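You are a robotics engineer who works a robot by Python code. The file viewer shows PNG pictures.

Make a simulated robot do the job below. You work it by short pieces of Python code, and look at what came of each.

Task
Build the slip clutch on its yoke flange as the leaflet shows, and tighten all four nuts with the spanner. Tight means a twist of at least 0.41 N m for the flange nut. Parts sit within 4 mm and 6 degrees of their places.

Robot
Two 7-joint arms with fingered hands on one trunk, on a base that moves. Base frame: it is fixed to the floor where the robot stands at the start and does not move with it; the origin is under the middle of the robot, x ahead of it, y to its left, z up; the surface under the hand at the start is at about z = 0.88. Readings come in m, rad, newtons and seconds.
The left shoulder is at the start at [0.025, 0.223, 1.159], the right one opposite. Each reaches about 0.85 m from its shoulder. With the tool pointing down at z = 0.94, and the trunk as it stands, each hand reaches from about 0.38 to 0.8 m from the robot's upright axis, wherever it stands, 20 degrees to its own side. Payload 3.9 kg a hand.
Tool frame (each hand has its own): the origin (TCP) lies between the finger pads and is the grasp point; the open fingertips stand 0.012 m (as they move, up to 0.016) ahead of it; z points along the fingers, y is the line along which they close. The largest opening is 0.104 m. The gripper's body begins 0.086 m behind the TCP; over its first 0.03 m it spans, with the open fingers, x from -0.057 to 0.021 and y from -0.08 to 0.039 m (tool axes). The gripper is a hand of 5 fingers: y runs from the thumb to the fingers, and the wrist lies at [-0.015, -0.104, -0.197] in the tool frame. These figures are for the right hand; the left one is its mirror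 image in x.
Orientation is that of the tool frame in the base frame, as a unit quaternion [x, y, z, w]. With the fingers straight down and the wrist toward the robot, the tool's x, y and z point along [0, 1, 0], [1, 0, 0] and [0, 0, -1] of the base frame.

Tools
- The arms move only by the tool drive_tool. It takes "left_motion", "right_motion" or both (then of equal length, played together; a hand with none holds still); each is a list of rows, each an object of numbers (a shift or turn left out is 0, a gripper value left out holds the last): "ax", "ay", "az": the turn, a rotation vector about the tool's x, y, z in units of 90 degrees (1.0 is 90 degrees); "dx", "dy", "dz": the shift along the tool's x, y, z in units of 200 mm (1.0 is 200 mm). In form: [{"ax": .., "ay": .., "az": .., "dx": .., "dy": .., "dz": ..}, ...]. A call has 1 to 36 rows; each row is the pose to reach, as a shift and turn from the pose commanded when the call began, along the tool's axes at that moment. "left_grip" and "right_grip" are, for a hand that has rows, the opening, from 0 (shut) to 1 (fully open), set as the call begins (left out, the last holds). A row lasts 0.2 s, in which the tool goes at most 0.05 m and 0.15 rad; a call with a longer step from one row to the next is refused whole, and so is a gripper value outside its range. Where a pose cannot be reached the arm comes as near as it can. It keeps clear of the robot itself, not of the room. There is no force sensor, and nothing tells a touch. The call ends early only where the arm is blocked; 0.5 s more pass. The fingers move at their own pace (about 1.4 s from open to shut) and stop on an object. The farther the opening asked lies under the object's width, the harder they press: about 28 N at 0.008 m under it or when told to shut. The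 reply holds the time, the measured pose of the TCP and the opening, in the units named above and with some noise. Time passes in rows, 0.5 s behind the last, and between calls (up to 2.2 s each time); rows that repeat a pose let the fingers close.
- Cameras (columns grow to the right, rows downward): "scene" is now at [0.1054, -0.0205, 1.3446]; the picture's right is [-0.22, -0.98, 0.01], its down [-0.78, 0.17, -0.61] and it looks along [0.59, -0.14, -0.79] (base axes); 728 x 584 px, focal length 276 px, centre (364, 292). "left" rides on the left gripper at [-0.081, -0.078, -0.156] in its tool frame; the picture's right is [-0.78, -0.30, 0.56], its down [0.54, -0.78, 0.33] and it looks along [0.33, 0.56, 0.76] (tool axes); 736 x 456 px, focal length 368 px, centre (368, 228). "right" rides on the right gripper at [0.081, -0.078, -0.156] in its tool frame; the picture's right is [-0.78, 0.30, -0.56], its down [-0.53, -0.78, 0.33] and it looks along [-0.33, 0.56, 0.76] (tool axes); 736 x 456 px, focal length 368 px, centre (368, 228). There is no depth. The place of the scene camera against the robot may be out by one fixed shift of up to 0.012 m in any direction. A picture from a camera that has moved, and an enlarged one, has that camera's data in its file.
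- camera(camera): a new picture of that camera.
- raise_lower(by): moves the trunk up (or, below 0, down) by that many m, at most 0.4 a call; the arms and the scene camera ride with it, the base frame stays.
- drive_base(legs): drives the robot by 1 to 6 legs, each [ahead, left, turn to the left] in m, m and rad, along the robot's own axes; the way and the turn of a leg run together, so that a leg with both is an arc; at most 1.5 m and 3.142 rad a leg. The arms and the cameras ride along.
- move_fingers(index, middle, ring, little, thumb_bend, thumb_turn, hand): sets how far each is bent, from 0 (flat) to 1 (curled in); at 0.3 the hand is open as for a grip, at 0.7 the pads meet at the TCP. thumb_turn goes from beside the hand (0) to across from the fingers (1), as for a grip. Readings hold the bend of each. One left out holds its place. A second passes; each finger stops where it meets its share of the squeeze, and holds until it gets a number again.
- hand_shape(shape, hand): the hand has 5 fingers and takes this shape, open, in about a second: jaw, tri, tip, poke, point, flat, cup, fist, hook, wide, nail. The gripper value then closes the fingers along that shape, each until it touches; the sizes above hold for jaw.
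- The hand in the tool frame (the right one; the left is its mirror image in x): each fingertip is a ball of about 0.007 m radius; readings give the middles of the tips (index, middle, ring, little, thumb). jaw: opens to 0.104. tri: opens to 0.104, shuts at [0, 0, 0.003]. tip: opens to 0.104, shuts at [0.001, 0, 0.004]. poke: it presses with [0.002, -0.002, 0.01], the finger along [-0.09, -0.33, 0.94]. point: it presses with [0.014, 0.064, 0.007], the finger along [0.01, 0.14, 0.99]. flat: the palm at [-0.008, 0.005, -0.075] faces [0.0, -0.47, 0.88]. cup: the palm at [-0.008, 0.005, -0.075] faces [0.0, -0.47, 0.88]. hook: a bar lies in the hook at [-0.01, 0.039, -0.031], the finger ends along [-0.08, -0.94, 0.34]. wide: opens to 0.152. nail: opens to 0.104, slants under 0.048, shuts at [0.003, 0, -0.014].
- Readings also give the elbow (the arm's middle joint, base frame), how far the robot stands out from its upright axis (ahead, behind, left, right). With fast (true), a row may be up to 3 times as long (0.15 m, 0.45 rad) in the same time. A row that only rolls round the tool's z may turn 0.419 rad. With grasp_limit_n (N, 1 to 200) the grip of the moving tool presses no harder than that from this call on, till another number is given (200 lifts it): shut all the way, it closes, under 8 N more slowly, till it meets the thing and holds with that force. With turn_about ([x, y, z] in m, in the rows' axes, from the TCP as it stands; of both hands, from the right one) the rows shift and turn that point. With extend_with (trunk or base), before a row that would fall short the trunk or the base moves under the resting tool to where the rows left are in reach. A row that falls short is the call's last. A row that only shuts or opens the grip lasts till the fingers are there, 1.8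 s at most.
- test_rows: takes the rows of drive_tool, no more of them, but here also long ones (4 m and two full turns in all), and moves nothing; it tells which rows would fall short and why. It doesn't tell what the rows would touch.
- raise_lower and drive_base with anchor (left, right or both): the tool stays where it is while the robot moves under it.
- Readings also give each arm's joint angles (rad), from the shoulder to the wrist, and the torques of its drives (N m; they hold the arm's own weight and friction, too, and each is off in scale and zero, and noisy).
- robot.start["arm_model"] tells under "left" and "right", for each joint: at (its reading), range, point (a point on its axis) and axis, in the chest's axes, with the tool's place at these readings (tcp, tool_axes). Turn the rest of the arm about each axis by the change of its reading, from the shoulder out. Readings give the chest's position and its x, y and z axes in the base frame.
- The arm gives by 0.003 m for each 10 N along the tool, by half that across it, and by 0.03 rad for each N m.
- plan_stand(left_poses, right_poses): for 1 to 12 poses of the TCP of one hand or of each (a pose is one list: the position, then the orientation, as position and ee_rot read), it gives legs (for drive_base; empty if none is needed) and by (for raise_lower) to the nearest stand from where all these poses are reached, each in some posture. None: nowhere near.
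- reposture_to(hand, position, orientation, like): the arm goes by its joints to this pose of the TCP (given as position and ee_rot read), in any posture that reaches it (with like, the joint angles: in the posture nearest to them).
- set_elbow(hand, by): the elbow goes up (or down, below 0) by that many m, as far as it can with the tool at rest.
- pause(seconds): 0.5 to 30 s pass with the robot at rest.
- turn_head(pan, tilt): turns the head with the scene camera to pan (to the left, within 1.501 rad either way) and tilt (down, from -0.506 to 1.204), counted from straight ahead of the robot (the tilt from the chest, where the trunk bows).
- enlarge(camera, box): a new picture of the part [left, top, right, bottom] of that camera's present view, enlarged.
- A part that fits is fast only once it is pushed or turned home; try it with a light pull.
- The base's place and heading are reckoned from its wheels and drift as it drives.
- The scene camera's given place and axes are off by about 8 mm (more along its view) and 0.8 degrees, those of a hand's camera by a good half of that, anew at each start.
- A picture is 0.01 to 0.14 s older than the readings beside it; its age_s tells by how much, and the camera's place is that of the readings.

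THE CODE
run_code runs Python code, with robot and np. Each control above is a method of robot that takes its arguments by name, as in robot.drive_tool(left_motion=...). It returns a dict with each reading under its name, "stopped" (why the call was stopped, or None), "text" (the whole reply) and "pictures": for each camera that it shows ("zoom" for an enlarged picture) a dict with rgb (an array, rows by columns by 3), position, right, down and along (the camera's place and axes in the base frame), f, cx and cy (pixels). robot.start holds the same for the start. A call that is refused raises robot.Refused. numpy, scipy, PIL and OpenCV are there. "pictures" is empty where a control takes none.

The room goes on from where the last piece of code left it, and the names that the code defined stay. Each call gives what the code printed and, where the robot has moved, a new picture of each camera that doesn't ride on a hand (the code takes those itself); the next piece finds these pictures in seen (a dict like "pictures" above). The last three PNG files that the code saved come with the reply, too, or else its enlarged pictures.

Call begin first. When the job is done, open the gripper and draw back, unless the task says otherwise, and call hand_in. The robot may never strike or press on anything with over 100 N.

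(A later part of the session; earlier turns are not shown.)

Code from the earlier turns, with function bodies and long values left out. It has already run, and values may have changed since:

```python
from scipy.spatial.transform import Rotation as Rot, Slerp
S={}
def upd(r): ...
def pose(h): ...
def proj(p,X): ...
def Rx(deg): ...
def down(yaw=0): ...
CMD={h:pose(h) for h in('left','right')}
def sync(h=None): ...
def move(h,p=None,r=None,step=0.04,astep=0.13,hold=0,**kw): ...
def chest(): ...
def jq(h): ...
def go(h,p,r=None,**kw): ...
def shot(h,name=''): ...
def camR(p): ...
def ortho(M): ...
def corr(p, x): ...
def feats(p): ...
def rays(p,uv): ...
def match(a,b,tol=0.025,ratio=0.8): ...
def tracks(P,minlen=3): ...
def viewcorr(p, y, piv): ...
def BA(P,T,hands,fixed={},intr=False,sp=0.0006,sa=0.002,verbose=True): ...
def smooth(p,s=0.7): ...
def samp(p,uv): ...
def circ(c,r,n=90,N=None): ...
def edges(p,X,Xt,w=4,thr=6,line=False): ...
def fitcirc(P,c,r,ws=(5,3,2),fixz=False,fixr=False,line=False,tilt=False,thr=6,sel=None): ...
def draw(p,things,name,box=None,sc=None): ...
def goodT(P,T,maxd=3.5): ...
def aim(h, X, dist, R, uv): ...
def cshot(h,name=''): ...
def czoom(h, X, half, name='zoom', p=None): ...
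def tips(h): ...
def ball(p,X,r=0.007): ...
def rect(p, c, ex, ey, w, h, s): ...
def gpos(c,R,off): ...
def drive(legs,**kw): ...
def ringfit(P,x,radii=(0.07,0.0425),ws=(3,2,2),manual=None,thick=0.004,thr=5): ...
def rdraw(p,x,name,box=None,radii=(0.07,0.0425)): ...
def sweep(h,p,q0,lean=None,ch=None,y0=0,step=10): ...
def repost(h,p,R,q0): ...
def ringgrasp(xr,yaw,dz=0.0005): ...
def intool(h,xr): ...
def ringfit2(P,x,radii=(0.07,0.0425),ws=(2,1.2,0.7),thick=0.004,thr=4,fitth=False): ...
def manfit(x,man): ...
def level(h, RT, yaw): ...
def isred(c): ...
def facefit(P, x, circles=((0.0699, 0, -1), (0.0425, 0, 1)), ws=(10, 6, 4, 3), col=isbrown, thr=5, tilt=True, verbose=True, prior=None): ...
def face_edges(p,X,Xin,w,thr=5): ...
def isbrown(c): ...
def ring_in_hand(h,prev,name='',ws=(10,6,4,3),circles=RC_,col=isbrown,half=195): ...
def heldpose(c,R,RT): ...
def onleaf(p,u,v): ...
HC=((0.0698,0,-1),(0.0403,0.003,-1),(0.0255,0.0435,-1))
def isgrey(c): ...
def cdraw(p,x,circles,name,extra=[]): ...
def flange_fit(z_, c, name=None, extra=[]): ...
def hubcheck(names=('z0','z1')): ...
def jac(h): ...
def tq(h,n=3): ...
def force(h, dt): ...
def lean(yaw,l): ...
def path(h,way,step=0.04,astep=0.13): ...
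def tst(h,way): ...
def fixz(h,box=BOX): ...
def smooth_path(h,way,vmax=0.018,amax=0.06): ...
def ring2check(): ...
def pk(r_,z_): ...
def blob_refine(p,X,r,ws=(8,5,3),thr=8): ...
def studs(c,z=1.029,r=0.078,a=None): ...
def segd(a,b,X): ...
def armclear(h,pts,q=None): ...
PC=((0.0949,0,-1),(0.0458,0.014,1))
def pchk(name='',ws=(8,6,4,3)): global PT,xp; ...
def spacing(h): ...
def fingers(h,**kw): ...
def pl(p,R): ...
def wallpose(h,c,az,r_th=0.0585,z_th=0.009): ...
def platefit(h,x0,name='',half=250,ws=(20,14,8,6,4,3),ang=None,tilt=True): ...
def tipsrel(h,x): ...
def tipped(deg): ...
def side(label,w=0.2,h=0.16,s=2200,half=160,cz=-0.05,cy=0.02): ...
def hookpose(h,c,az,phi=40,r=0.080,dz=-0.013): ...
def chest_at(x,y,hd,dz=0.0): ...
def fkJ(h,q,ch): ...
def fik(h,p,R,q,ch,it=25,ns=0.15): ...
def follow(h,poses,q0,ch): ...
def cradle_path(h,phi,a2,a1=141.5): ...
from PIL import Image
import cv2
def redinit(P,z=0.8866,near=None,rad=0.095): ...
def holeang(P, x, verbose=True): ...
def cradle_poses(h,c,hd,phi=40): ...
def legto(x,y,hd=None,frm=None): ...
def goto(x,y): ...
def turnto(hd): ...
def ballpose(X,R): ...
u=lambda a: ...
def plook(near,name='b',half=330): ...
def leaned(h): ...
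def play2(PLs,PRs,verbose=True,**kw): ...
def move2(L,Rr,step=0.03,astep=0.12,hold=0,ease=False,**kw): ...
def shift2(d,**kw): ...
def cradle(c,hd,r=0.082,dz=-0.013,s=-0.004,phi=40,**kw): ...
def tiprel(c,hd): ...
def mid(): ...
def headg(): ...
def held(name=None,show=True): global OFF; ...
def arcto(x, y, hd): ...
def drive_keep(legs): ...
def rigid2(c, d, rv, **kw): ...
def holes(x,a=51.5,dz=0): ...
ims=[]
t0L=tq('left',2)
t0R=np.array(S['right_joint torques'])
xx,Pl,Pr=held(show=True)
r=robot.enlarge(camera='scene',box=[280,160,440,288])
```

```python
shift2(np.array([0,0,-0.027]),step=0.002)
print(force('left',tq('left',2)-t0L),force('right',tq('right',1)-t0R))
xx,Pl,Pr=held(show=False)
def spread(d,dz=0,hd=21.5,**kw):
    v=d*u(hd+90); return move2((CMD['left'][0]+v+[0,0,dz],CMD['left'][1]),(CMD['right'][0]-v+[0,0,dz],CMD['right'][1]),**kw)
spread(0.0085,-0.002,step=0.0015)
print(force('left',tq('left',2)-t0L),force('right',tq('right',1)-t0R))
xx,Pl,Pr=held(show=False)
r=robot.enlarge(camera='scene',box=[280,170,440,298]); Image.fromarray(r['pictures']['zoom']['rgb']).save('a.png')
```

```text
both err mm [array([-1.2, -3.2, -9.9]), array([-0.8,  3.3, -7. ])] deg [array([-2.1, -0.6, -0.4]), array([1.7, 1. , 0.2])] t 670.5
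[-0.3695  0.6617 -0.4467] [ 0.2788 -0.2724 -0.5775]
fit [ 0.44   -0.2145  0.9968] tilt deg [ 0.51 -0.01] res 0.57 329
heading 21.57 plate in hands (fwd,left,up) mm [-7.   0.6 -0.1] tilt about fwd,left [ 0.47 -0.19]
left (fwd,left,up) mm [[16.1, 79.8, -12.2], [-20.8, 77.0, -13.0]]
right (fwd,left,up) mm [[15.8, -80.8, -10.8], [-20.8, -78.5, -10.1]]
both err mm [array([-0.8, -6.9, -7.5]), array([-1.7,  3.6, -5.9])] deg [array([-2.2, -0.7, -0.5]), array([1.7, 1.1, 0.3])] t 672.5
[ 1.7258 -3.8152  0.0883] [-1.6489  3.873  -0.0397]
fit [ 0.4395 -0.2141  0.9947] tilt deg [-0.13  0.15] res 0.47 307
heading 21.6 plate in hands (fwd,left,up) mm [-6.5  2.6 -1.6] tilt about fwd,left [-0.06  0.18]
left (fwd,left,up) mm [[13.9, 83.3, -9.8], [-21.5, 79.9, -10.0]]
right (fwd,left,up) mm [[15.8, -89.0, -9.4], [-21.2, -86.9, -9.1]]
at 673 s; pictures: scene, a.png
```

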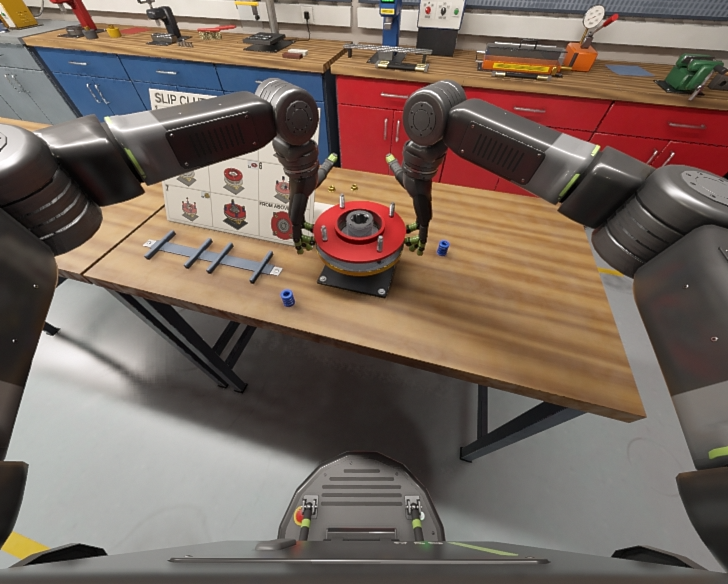

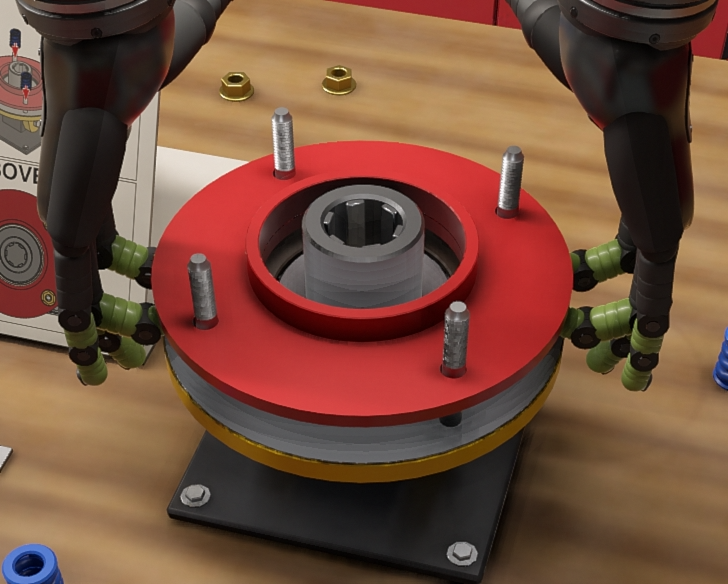

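```python
move2((CMD['left'][0]+0.005*u(111.5)+[0,0,-0.003],CMD['left'][1]),(CMD['right'][0]+[0,0,-0.003],CMD['right'][1]),step=0.0012)
spread(0.001,-0.007,step=0.0012)
print(force('left',tq('left',2)-t0L),force('right',tq('right',1)-t0R))
xx,Pl,Pr=held(show=False)
spread(0.010,-0.003,step=0.0012)
print(force('left',tq('left',2)-t0L),force('right',tq('right',1)-t0R))
xx,Pl,Pr=held(show=False)
r=robot.enlarge(camera='scene',box=[280,170,440,298]); Image.fromarray(r['pictures']['zoom']['rgb']).save('a.png')
```

```text
both err mm [array([-0.2, -6.5, -9.7]), array([-1. ,  5. , -7.8])] deg [array([-2.2, -0.7, -0.4]), array([1.7, 1. , 0.2])] t 674.4
both err mm [array([-1. , -4.7, -7. ]), array([-1.6,  3.5, -7. ])] deg [array([-2.2, -0.7, -0.4]), array([1.7, 0.8, 0.2])] t 676.0
[ 1.7811 -3.6967  0.6626] [-1.1284  3.8829  1.1491]
fit [ 0.4384 -0.2148  0.985 ] tilt deg [-0.74 -0.25] res 0.57 312
heading 21.46 plate in hands (fwd,left,up) mm [-8.  -1.2 -0.9] tilt about fwd,left [-0.78  0.04]
left (fwd,left,up) mm [[15.6, 91.9, -9.4], [-19.8, 88.5, -9.6]]
right (fwd,left,up) mm [[17.2, -90.1, -11.0], [-19.2, -87.1, -10.4]]
both err mm [array([-3. , -4.4, -6.4]), array([-3. ,  3.6, -6.5])] deg [array([-1.8, -0.5, -0.3]), array([1.3, 0.9, 0.2])] t 679.3
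[ 0.3113 -0.7492  6.1391] [0.4989 0.2084 4.7504]
fit [ 0.4401 -0.2162  0.9857] tilt deg [-2.21 -0.02] res 0.95 303
heading 21.61 plate in hands (fwd,left,up) mm [-5.5 -3.8  1.9] tilt about fwd,left [-2.06  0.79]
left (fwd,left,up) mm [[14.1, 103.6, -10.4], [-22.4, 102.1, -10.9]]
right (fwd,left,up) mm [[14.4, -97.1, -13.0], [-21.4, -94.7, -12.5]]
at 680 s; pictures: scene, a.png
```

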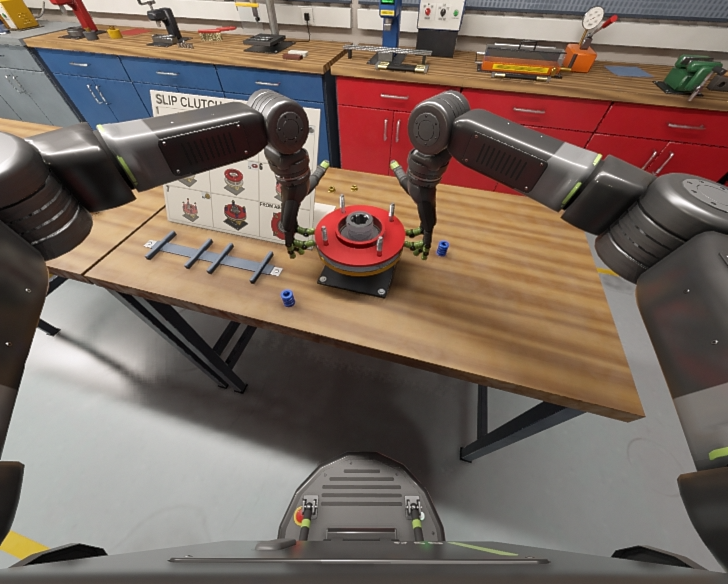

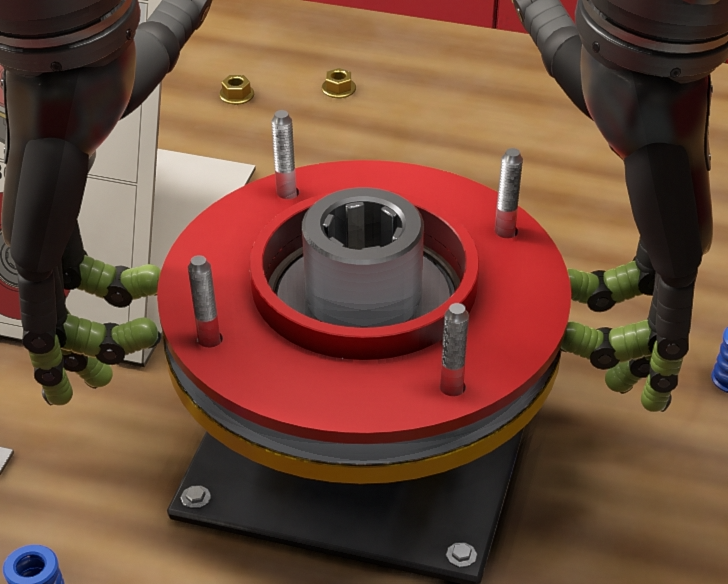

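```python
spread(0.013,0,step=0.003)
tiprel(np.array([0.4395,-0.214,0.985]),21.5)
shift2(np.array([0,0,0.03]),step=0.01)
shift2(np.array([0,0,0.11])-0.03*u(21.5),step=0.02)
spread(0.06,0.02)
for h in ('left','right'): upd(robot.hand_shape(shape='jaw',hand=h))
Ps=[czoom(h,[0.4395,-0.214,0.985],200,n) for h,n in (('left','b'),('right','c'))]
for P in Ps: facefit([P],np.r_[0.4395,-0.214,0.985,0,0],circles=PC,col=isred,ws=(10,8,6,4,3))
r=robot.enlarge(camera='scene',box=[300,190,420,286]); Image.fromarray(r['pictures']['zoom']['rgb']).save('a.png')
```

```text
both err mm [array([-1.3, -4.7, -7.9]), array([-2. ,  3.7, -5.6])] deg [array([-1.8, -0.5, -0.3]), array([ 1.5,  0.6, -0. ])] t 681.1
left (fwd,left,up) mm [[15.2, 113.7, -11.5], [-21.3, 112.2, -11.9]]
right (fwd,left,up) mm [[15.3, -111.3, -9.7], [-20.9, -110.2, -10.9]]
both err mm [array([-1.7, -4.2, -8. ]), array([-2.7,  3. , -5. ])] deg [array([-1.8, -0.5, -0.3]), array([ 1.5,  0.6, -0. ])] t 682.3
both err mm [array([-3.3,  0.5, -7.5]), array([-0.9, -0. , -4.4])] deg [array([-1.8, -0.4, -0.4]), array([ 1.4,  0.6, -0. ])] t 684.0
both err mm [array([-3.8,  0.4, -8.3]), array([-0.6, -0.3, -8. ])] deg [array([-1.8, -0.5, -0.3]), array([1.5, 0.6, 0.1])] t 685.1
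fit [ 0.4403 -0.2164  0.9864] tilt deg [-0.17 -0.14] res 0.24 256
fit [ 0.4407 -0.2164  0.9872] tilt deg [0.18 0.05] res 0.22 221
at 691 s; pictures: scene, b.png, c.png, a.png
```

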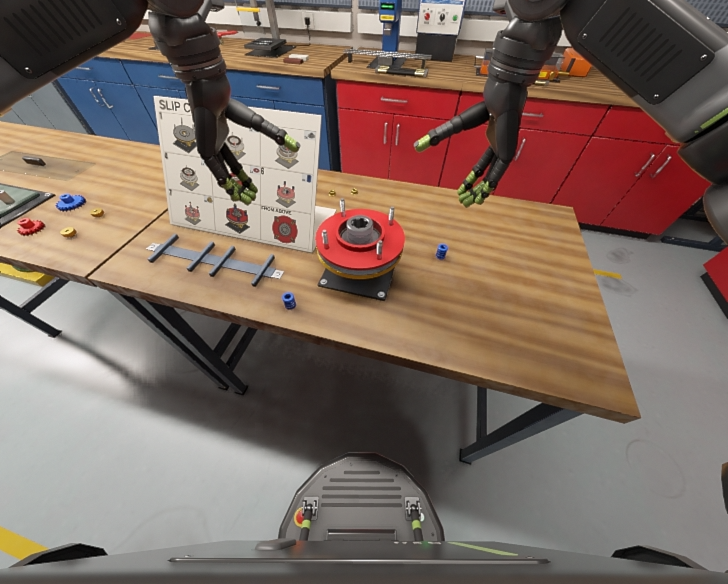

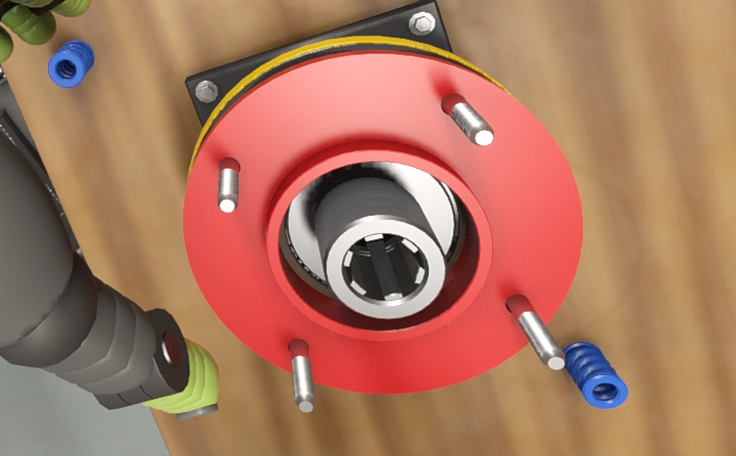

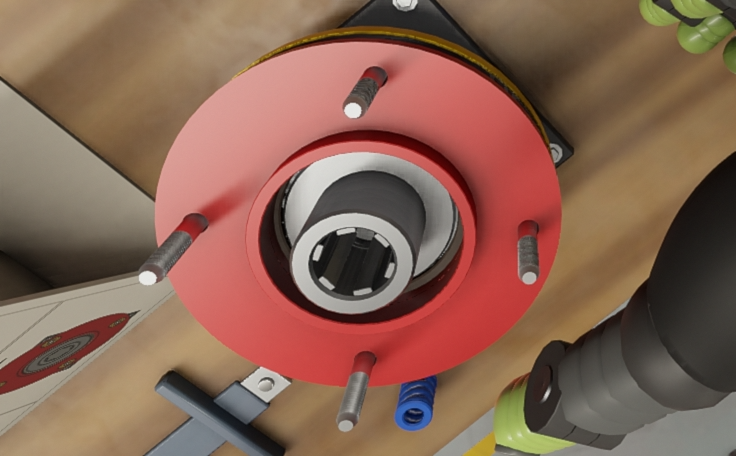

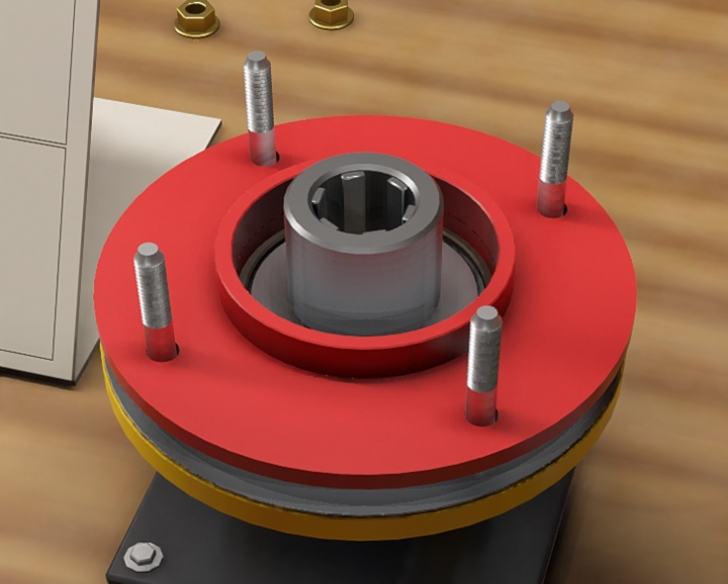

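```python
sync()
go('left',CMD['left'][0]+[-0.05,0.03,0.08])
go('left',[0.27,-0.10,1.22],down(20))
upd(robot.hand_shape(shape='tri',hand='right'))
S2=np.array([0.559,-0.386,0.912])
go('right',S2+[-0.01,-0.02,0.10],down(20),grip=0.5)
z1=czoom('right',S2-[0,0,0.012],70,'b')
go('right',S2+[-0.08,-0.10,0.06],down(20))
z2=czoom('right',S2-[0,0,0.012],70,'c')
print(jq('right'),jq('left'))
```

```text
left at [ 0.313  -0.0619  1.2227] err mm [-1.6 -2.2  0.5] deg [0. 0. 0.] w 0.0946 t 694.7
left at [ 0.269  -0.1019  1.2169] err mm [-1.  -1.9 -3.1] deg [-0.1 -0.1  0.2] w 0.0946 t 699.2
right at [ 0.5494 -0.4081  1.0135] err mm [ 0.4 -2.1  1.5] deg [-0.  -0.3 -0. ] w 0.0514 t 704.3
right at [ 0.4805 -0.4882  0.9732] err mm [ 1.5 -2.2  1.2] deg [-0.  -0.  -0.2] w 0.0514 t 707.7
[ 1.574  1.077 -1.621  2.011  0.96  -1.173  1.107] [ 2.155  0.841 -1.508  1.943  1.522 -1.573  1.077]
at 709 s; pictures: scene, b.png, c.png
```

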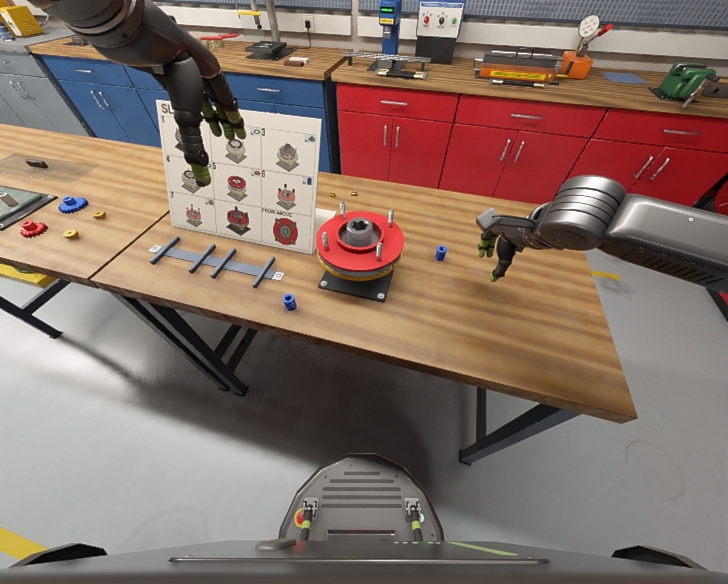

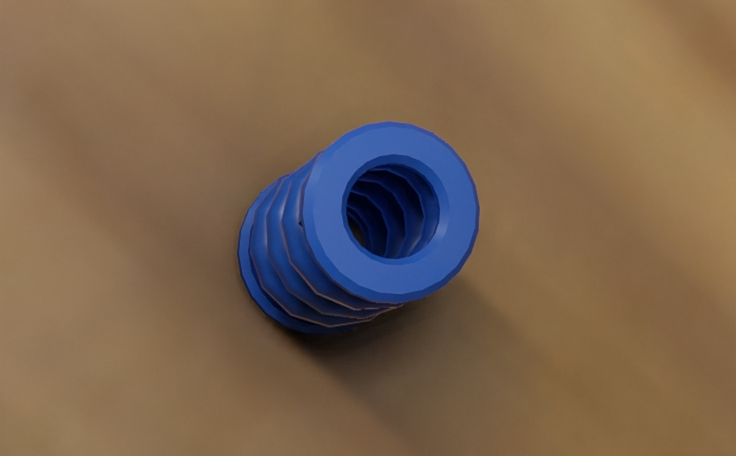

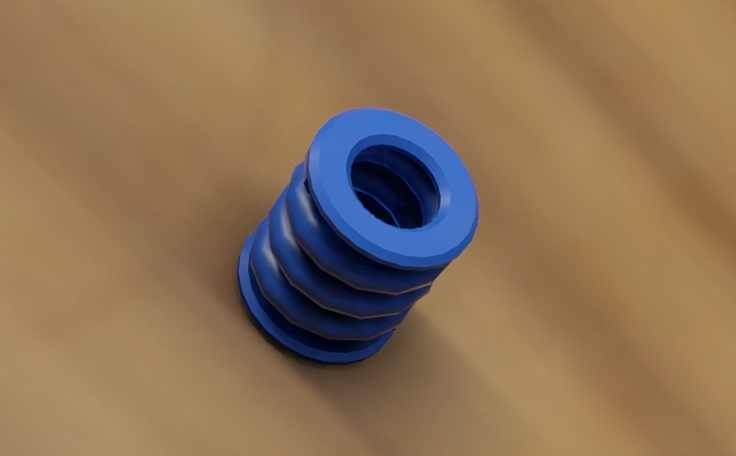

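```python
from scipy.optimize import least_squares
from scipy import ndimage as ndi
def bluemask(P):
    im=P['rgb'].astype(float); m=(im[...,2]>im[...,0]*1.35+4)&(im[...,2]>im[...,1]*1.15)
    m=cv2.morphologyEx(m.astype(np.uint8),cv2.MORPH_CLOSE,np.ones((5,5),np.uint8)); m=ndi.binary_fill_holes(m)
    return m
def cylout(P,c,ax,R,H):
    # outline points of a cylinder (c: middle of the top face, ax: unit axis upward)
    N=Rot.align_vectors([ax],[[0,0,1]])[0]
    X=np.vstack([circ(c-0.0006*ax,R,72,N),circ(c-(H-0.0006)*ax,R,72,N)]); U=proj(P,X)
    idx=cv2.convexHull(U.astype(np.float32),returnPoints=False).ravel(); return idx,X,U
def cylfit(Ps,c0,R=0.0115,H=0.032,free='xyz',ax0=(0,0),verbose=True):
    D=[]
    for P in Ps:
        m=bluemask(P); D.append(ndi.distance_transform_edt(~m)-ndi.distance_transform_edt(m)+np.where(m,0.5,-0.5))
    x=np.r_[c0,ax0,R,H]; names='xyzabRH'; fi=[names.index(k) for k in free]
    def axis(x): v=np.array([x[3],x[4],1.0]); return v/np.linalg.norm(v)
    for fs in (20,8,3,1.5,1):
        idx=[cylout(P,x[:3],axis(x),x[5],x[6])[0] for P in Ps]
        def f(v):
            y=x.copy(); y[fi]=v; out=[]
            for P,d,ii in zip(Ps,D,idx):
                U=cylout(P,y[:3],axis(y),y[5],y[6])[2][ii]; out.append(ndi.map_coordinates(d,[U[:,1]-0.5,U[:,0]-0.5],order=1,mode='nearest'))
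            return np.concatenate(out)
        s=least_squares(f,x[fi],loss='cauchy',f_scale=fs,x_scale=np.array([1e-3,1e-3,1e-3,.03,.03,1e-3,1e-3])[fi],diff_step=None); x[fi]=s.x
    if verbose: print('cyl top',x[:3].round(4),'tilt deg',np.degrees(x[3:5]).round(1),'R,H',x[5:].round(4),'res',np.median(np.abs(s.fun)).round(2))
    return x
def cyldraw(P,x,name=None,extra=()):
    ax=np.array([x[3],x[4],1.0]); ax/=np.linalg.norm(ax); idx,X,U=cylout(P,x[:3],ax,x[5],x[6]); N=Rot.align_vectors([ax],[[0,0,1]])[0]
    return draw(P,[X[idx],circ(x[:3]-0.0008*ax,0.006,24,N)]+list(extra),name,sc=1)
xs=cylfit([z1,z2],S2,free='xyzRH')
Image.fromarray(np.vstack([cyldraw(z1,xs),cyldraw(z2,xs)])).save('b.png')
for z in (z1,z2): cylfit([z],xs[:3],R=xs[5],H=xs[6],free='xy')
```

```text
cyl top [ 0.5588 -0.3855  0.9117] tilt deg [0. 0.] R,H [0.0123 0.0311] res 0.72
cyl top [ 0.5587 -0.3854  0.9117] tilt deg [0. 0.] R,H [0.0123 0.0311] res 0.25
cyl top [ 0.559  -0.3857  0.9117] tilt deg [0. 0.] R,H [0.0123 0.0311] res 0.25
at 709 s; pictures: b.png
```

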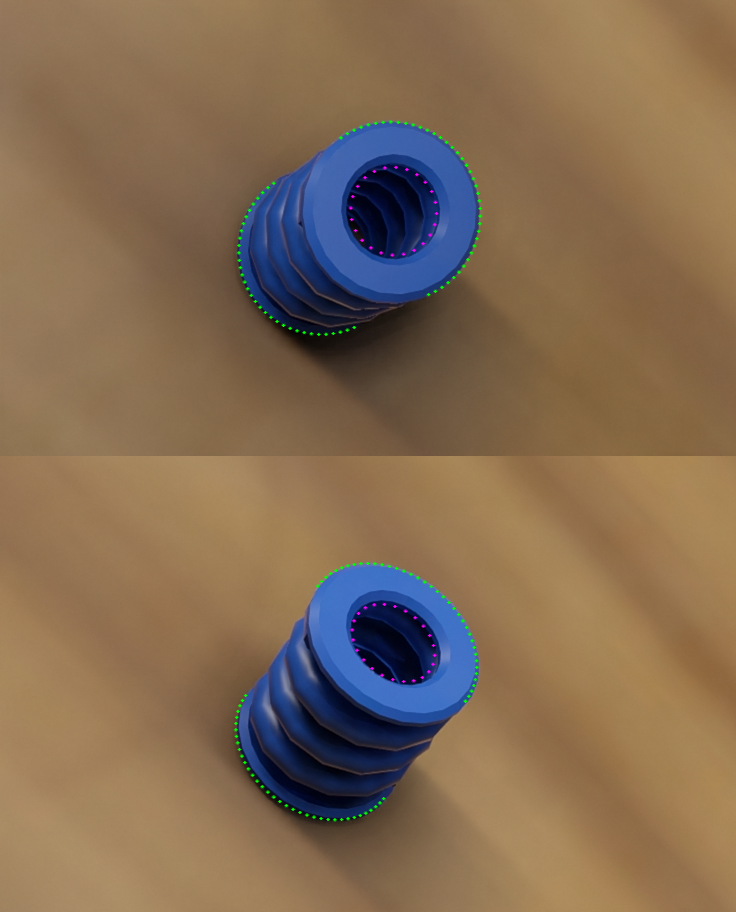

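```python
SR,SH=0.0124,0.0315
SOFF={'right':np.array([-0.002,0,-0.0085]),'left':np.array([0.002,0,-0.0085])}   # top of the spring in the tool frame
def at(h,X,R,off): return np.array(X)-R.apply(off)
R=down(20); top=xs[:3].copy()
go('right',at('right',top,R,SOFF['right'])+[0,0,0.04],R,grip=0.46)
z=czoom('right',top-[0,0,0.012],90,''); xs=cylfit([z],top,SR,SH,'xy'); top=xs[:3].copy()
move('right',at('right',top,R,SOFF['right']),R,step=0.012)
print(((tips('right')-top)*1000).round(1))
z=czoom('right',top-[0,0,0.012],110,'b')
move('right',grip=0.0,grasp_limit_n=8,hold=3)
print(((tips('right')-top)*1000).round(1),S['right_bend'])
z=czoom('right',top-[0,0,0.012],110,'c'); xs=cylfit([z],top,SR,SH,'xyab')
```

```text
right at [ 0.5593 -0.3839  0.9441] err mm [ 1.2 -0.3  0.9] deg [-0. -0. -0.] w 0.0476 t 712.8
cyl top [ 0.5581 -0.3855  0.9117] tilt deg [0. 0.] R,H [0.0124 0.0315] res 1.0
right at [ 0.5582 -0.3851  0.9045] err mm [ 0.8 -1.5  1.3] deg [-0.  -0.  -0.2] w 0.0476 t 716.3
[[ 26.4  19.9 -10.7]
 [ 31.3   2.5 -11. ]
 [  0.9 -25.1  48.9]
 [  4.6 -36.8  54.3]
 [-29.7 -10.1 -10. ]]
right at [ 0.5582 -0.385   0.9047] err mm [ 0.8 -1.4  1.5] deg [-0.  -0.  -0.2] w 0.0159 t 720.7
[[  9.5  13.4 -10.8]
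 [ 17.4  -3.4 -10.2]
 [  1.5 -26.   55.8]
 [  5.6 -35.5  60.9]
 [-17.1  -5.4 -10.2]] [0.65, 0.64, 1.0, 1.0, 0.63, 1.0]
cyl top [ 0.5592 -0.3866  0.9117] tilt deg [-2.   1.4] R,H [0.0124 0.0315] res 0.31
at 722 s; pictures: scene, b.png, c.png
```

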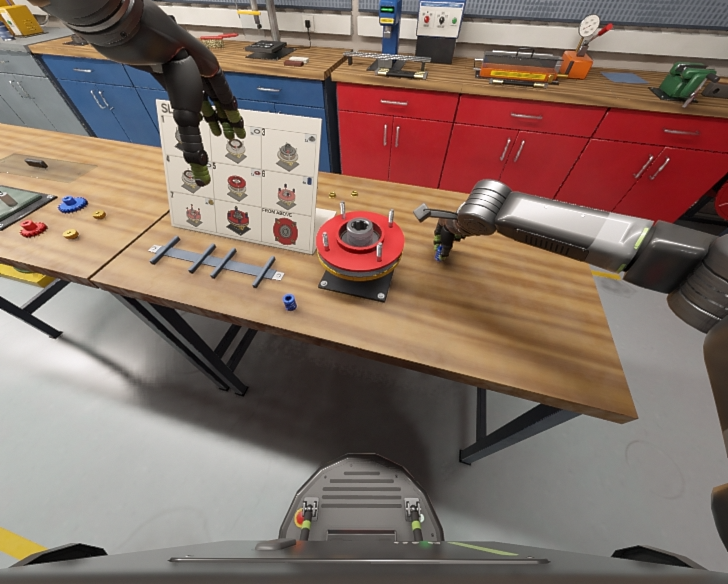

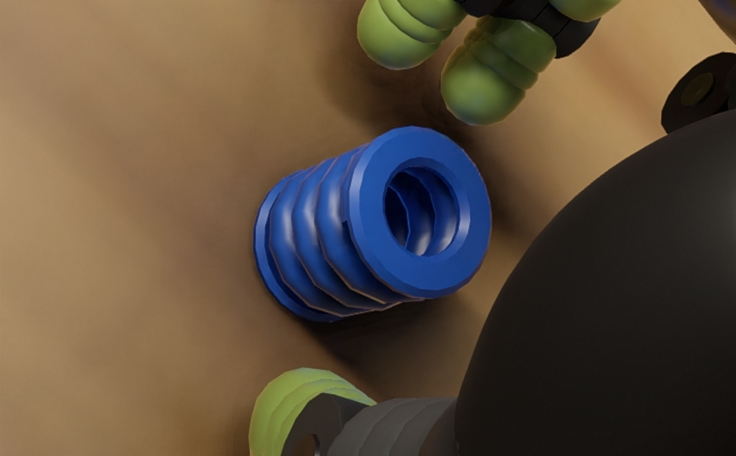

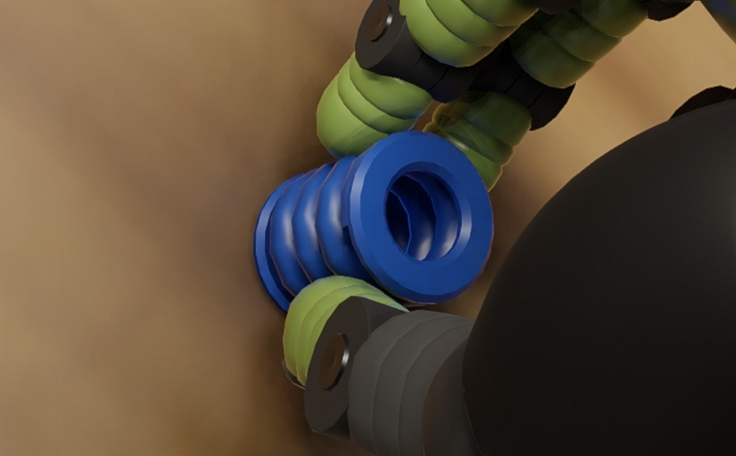

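```python
move('right',CMD['right'][0]+[0,0,0.03],step=0.01)
move('right',CMD['right'][0]+[0,0,0.15],step=0.03)
FC2=np.array([0.440,-0.2155]); SD=studs(FC2)[3]
move('right',at('right',SD+[0,0,SH+0.014],R,SOFF['right']),R,step=0.025)
p,RL=aim('left',SD+[0,0,0.01],0.25,Rx(-42)*down(0),(580,230)); print(p)
tst('left',[(p,RL)])
z=czoom('right',SD+[0,0,0.02],110,'b')
top=pose('right')[0]+pose('right')[1].apply(SOFF['right']); xs=cylfit([z],top,SR,SH,'xyzab')
```

```text
right at [ 0.559  -0.3858  0.9333] err mm [ 1.6 -2.2  0.1] deg [-0.1 -0.1 -0. ] w 0.0164 t 725.1
right at [ 0.5591 -0.3854  1.0839] err mm [ 1.7 -1.8  0.7] deg [-0. -0. -0.] w 0.0164 t 726.9
right at [ 0.501  -0.2618  1.0662] err mm [0.6 0.4 0.2] deg [-0.1 -0.1 -0.2] w 0.0159 t 729.0
[ 0.4962 -0.1326  1.0263]
left 5 every row is in reach
cyl top [ 0.5058 -0.2673  1.0678] tilt deg [ 4.7 -1. ] R,H [0.0124 0.0315] res 0.61
at 731 s; pictures: scene, b.png
```

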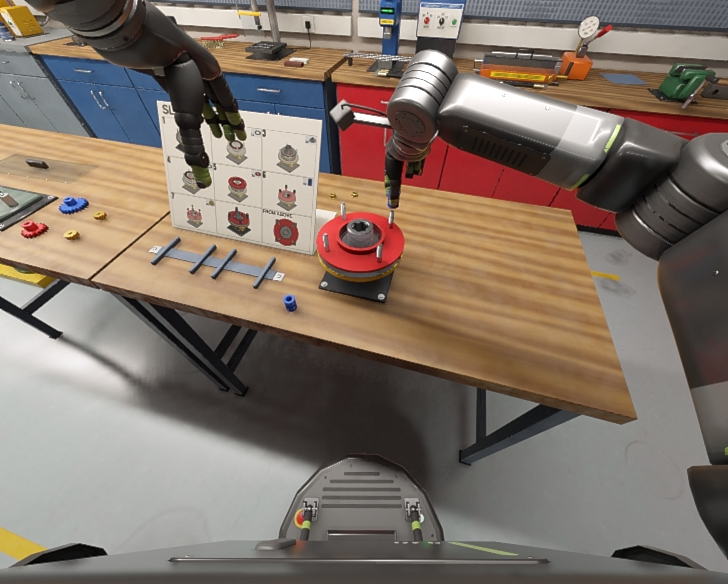

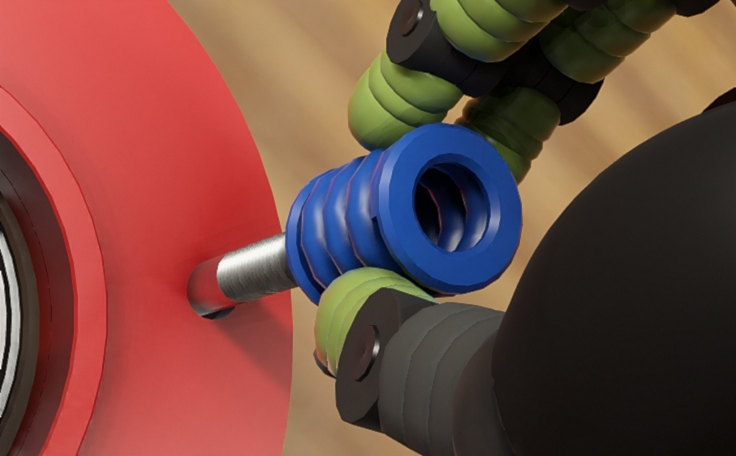

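```python
SO=down(20).inv().apply([0.001,-0.0016,0.007])
move('right',CMD['right'][0]+[0.012,-0.022,0.004])
z=czoom('right',SD+[0,0,0.015],110,'')
top=pose('right')[0]+pose('right')[1].apply(SO); xs=cylfit([z],top,SR,SH,'xyab'); print(top)
def studtip(z,X0,zt=1.029):
    # bright flat tip: centre of the round patch near the guess
    f=facefit([z],np.r_[X0[:2],zt,0,0],circles=((0.00325,0,-1),),col=None,ws=(12,8,5,3),prior=[0,0,1e5,1e5,1e5],verbose=False); return f[:3]
st=studtip(z,SD); print(st,SD)
cyldraw(z,xs,'b',[circ(st,0.00325,16),circ(np.r_[st[:2],0.985],0.005,24)])
zs=robot.enlarge(camera='scene',box=[340,165,460,261])['pictures']['zoom']; Image.fromarray(zs['rgb']).save('a.png')
```

```text
right at [ 0.5134 -0.2842  1.0693] err mm [ 1.  -0.  -0.7] deg [-0. -0. -0.] w 0.0162 t 733.5
cyl top [ 0.515  -0.2852  1.0763] tilt deg [-0.7  1.8] R,H [0.0124 0.0315] res 0.33
[ 0.5144 -0.2858  1.0763]
[ 0.502  -0.2632  1.029 ] [ 0.501  -0.2641  1.029 ]
at 736 s; pictures: scene, b.png, a.png
```

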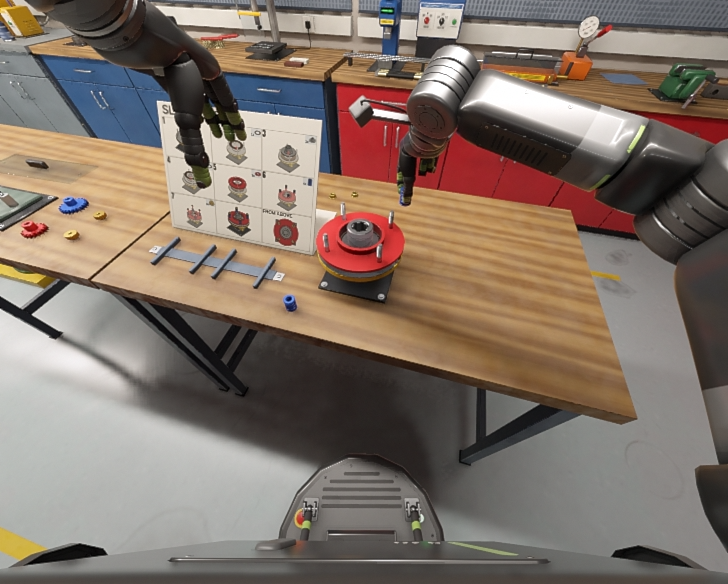

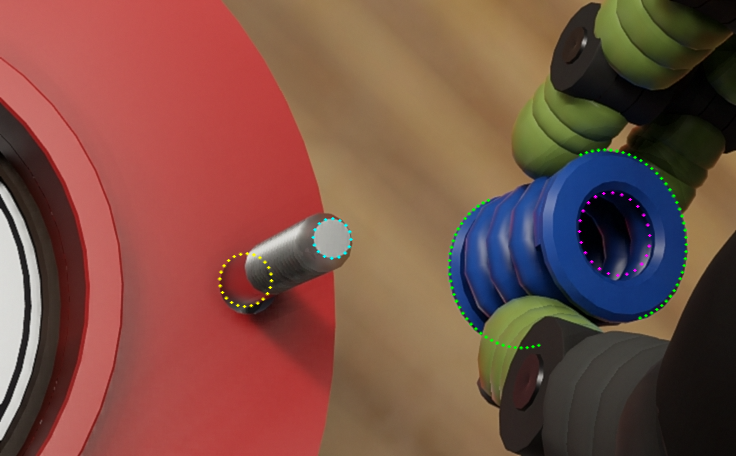

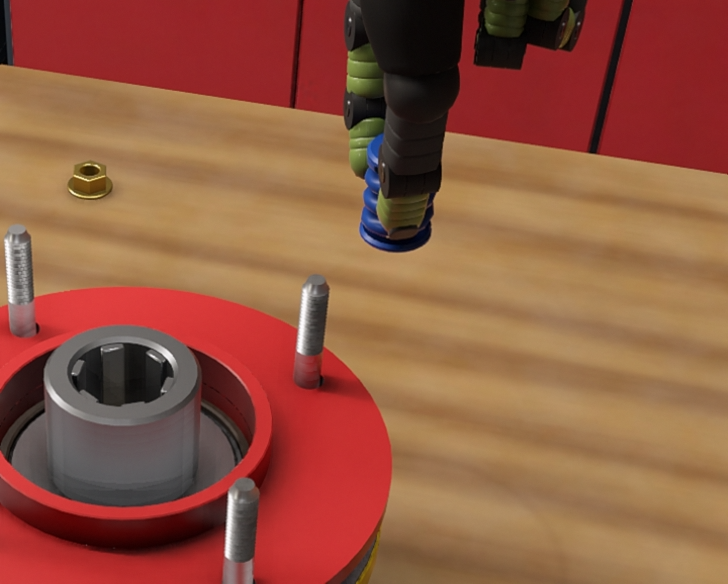

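```python
def sbottom(xs):
    ax=np.array([xs[3],xs[4],1.0]); ax/=np.linalg.norm(ax); return xs[:3]-ax*xs[6],ax
def rigid(h,c,d,rv,**kw):
    Rr=Rot.from_rotvec(rv); c=np.array(c)+(CMD[h][0]-pose(h)[0]); return move(h,Rr.apply(CMD[h][0]-c)+c+d,Rr*CMD[h][1],**kw)
b,ax=sbottom(xs)
rigid('right',b,np.r_[st[:2]-b[:2],1.036-b[2]],np.cross(ax,[0,0,1]),step=0.01)
t0=tq('right',2)
move('right',CMD['right'][0]+[0,0,-0.02],step=0.003)
print(force('right',tq('right',2)-t0))
z=czoom('right',SD+[0,0,0.0],110,'')
top=pose('right')[0]+pose('right')[1].apply(SO); xs=cylfit([z],top,SR,SH,'xyab'); print(top)
cyldraw(z,xs,'b',[circ(st,0.00325,16),circ(np.r_[st[:2],0.985],0.005,24)])
zs=robot.enlarge(camera='scene',box=[340,165,460,261])['pictures']['zoom']; Image.fromarray(zs['rgb']).save('a.png')
```

```text
right at [ 0.4991 -0.2615  1.062 ] err mm [-0.2  0.4  0.7] deg [-0.1  0.1 -0.2] w 0.0163 t 739.6
right at [ 0.5011 -0.2646  1.0412] err mm [ 1.8 -2.7 -0.1] deg [-0.1  0.1 -0.2] w 0.0163 t 742.5
[-0.3527 -0.4183  0.4604]
cyl top [ 0.5023 -0.2642  1.0482] tilt deg [-0.4  0.4] R,H [0.0124 0.0315] res 0.37
[ 0.5022 -0.2664  1.0482]
at 746 s; pictures: scene, b.png, a.png
```

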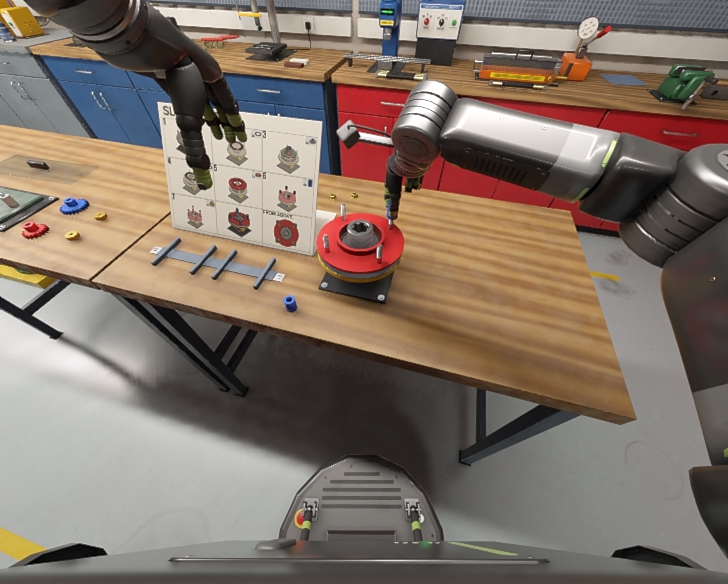

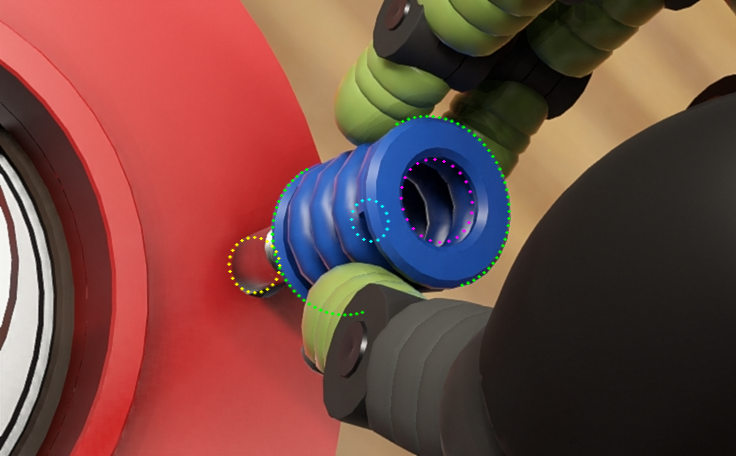

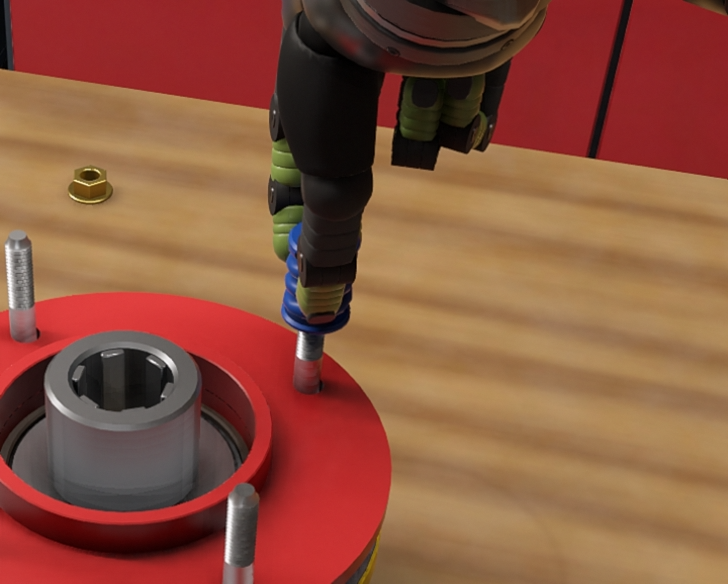

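```python
move('right',CMD['right'][0]+[0,0.0007,-0.0305],step=0.004)
print(force('right',tq('right',2)-t0))
move('right',grip=0.42,hold=1)
move('right',CMD['right'][0]+[0,0,0.08],step=0.015)
z=czoom('right',SD-[0,0,0.025],100,''); xs=cylfit([z],np.r_[st[:2],1.0165],SR,SH,'xy'); cyldraw(z,xs,'b')
# the left hand takes the spring at the front
S1=np.array([0.280,-0.112,0.9117])
upd(robot.hand_shape(shape='tri',hand='left'))
RL=down(20)
go('right',[0.50,-0.42,1.14])
go('left',at('left',S1,RL,SOFF['left'])+[0,0,0.06],RL,grip=0.46)
z=czoom('left',S1-[0,0,0.012],90,''); xs=cylfit([z],S1,SR,SH,'xy'); cyldraw(z,xs,'c')
```

```text
right at [ 0.5008 -0.262   1.0113] err mm [ 1.5 -0.8  0.5] deg [-0.1  0.1 -0.2] w 0.0163 t 749.8
[-0.1849 -0.2786  0.172 ]
right at [ 0.5008 -0.2621  1.0117] err mm [ 1.5 -0.9  0.9] deg [-0.1  0.1 -0.2] w 0.0433 t 753.0
right at [ 0.4998 -0.2612  1.0904] err mm [ 0.5  0.  -0.4] deg [-0.1  0.1 -0.2] w 0.0435 t 754.9
cyl top [ 0.501  -0.2641  1.0165] tilt deg [0. 0.] R,H [0.0124 0.0315] res 0.79
right at [ 0.5008 -0.4206  1.1408] err mm [ 0.8 -0.6  0.8] deg [-0.1  0.1 -0.2] w 0.0435 t 760.6
left at [ 0.2835 -0.1141  0.9614] err mm [ 2.8 -0.2 -1.8] deg [-0.1 -0.2  0.3] w 0.0483 t 763.9
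cyl top [ 0.2827 -0.1157  0.9117] tilt deg [0. 0.] R,H [0.0124 0.0315] res 1.03
at 764 s; pictures: scene, b.png, c.png
```

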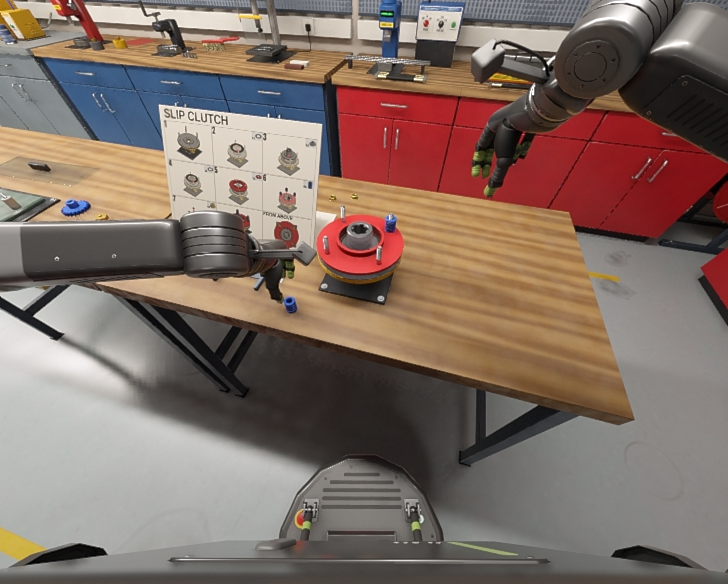

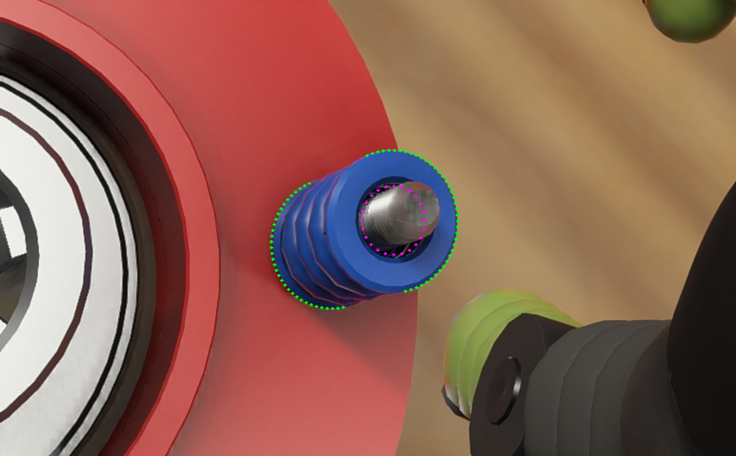

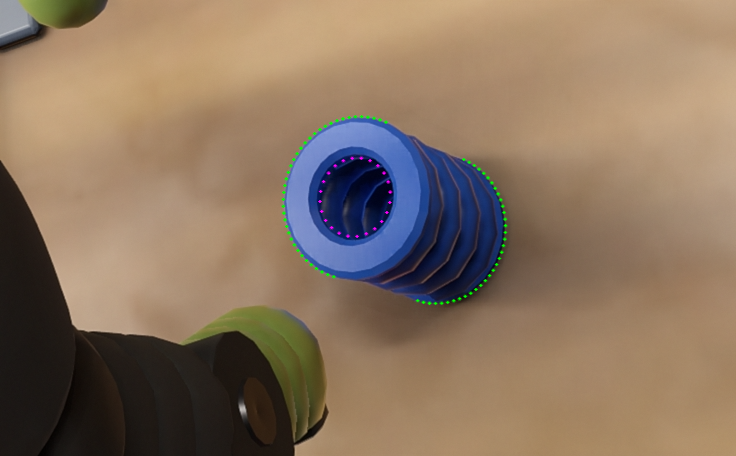

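```python
def tool_pt(h,off): p,R_=pose(h); return p+R_.apply(off)
def bring(h,off,X,**kw):
    # relative move so that the tool point off comes to X (as measured now)
    return move(h,CMD[h][0]+np.array(X)-tool_pt(h,off),**kw)
SOH={}
def pick_spring(h,top):
    bring(h,SOFF[h],top+[0,0,0.025],step=0.015)
    z=czoom(h,top-[0,0,0.012],100,''); xs=cylfit([z],top,SR,SH,'xy'); top=xs[:3].copy()
    bring(h,SOFF[h],top,step=0.01)
    z=czoom(h,top-[0,0,0.012],110,''); xs=cylfit([z],top,SR,SH,'xy'); top=xs[:3].copy()
    d=top-tool_pt(h,SOFF[h]); print('off mm',(d*1000).round(1))
    if np.linalg.norm(d[:2])>0.0012: move(h,CMD[h][0]+np.r_[d[:2],0])
    move(h,grip=0.0,grasp_limit_n=8,hold=3)
    z=czoom(h,top-[0,0,0.012],110,''); xs=cylfit([z],top,SR,SH,'xyab'); cyldraw(z,xs,'c')
    p,R_=pose(h); SOH[h]=R_.inv().apply(xs[:3]-p); print('in hand',SOH[h],S[h+'_bend'])
    move(h,CMD[h][0]+[0,0,0.03],step=0.01)
def look_stud(h,ST,name='b'):
    sg=1 if h=='right' else -1
    side_=CMD[h][1].apply([-sg*0.025,0.004,0]); side_[2]=0
    bring(h,SOH[h],ST+side_+[0,0,SH+0.016],step=0.025)
    z=czoom(h,ST+[0,0,0.015],115,'')
    xs=cylfit([z],tool_pt(h,SOH[h]),SR,SH,'xyab'); st=studtip(z,ST); print('stud',st,ST)
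    cyldraw(z,xs,name,[circ(st,0.00325,16),circ(np.r_[st[:2],0.985],0.005,24)]); return xs,st
pick_spring('left',xs[:3].copy())
move('left',CMD['left'][0]+[0,0,0.145],step=0.03)
SB=studs(FC2)[1]
xs,st=look_stud('left',SB)
```

```text
left at [ 0.2819 -0.1167  0.9276] err mm [ 1.3  0.6 -2.4] deg [-0.1 -0.1  0.3] w 0.0483 t 765.6
cyl top [ 0.2824 -0.1153  0.9117] tilt deg [0. 0.] R,H [0.0124 0.0315] res 0.93
left at [ 0.283  -0.1181  0.9036] err mm [ 1.1 -0.3 -2. ] deg [-0.2 -0.   0.2] w 0.0483 t 766.6
cyl top [ 0.2838 -0.1161  0.9117] tilt deg [0. 0.] R,H [0.0124 0.0315] res 0.85
off mm [ 1.5  0.1 -0.4]
left at [ 0.2839 -0.1168  0.9034] err mm [ 0.5  0.9 -2.2] deg [0.  0.  0.2] w 0.0483 t 767.2
left at [ 0.2839 -0.1167  0.9034] err mm [ 0.5  1.  -2.2] deg [ 0.  -0.2  0.2] w 0.0164 t 769.7
cyl top [ 0.281  -0.1173  0.9117] tilt deg [-0.9 -2.5] R,H [0.0124 0.0315] res 0.31
in hand [ 0.0004 -0.0029 -0.0083] [0.67, 0.66, 0.99, 1.0, 0.6, 1.0]
left at [ 0.2846 -0.117   0.9335] err mm [ 1.2  0.7 -2.1] deg [-0.1 -0.1  0.2] w 0.0161 t 770.8
left at [ 0.2833 -0.1172  1.0794] err mm [-0.1  0.5 -1.2] deg [-0.1 -0.1  0.2] w 0.0161 t 772.3
left at [ 0.3761 -0.1439  1.0684] err mm [-1.1 -2.  -1. ] deg [ 0.3 -0.   0.2] w 0.0149 t 773.6
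cyl top [ 0.3748 -0.1451  1.0767] tilt deg [-1.8 -4.3] R,H [0.0124 0.0315] res 0.35
stud [ 0.3798 -0.1664  1.029 ] [ 0.379  -0.1669  1.029 ]
at 774 s; pictures: scene, c.png, b.png
```

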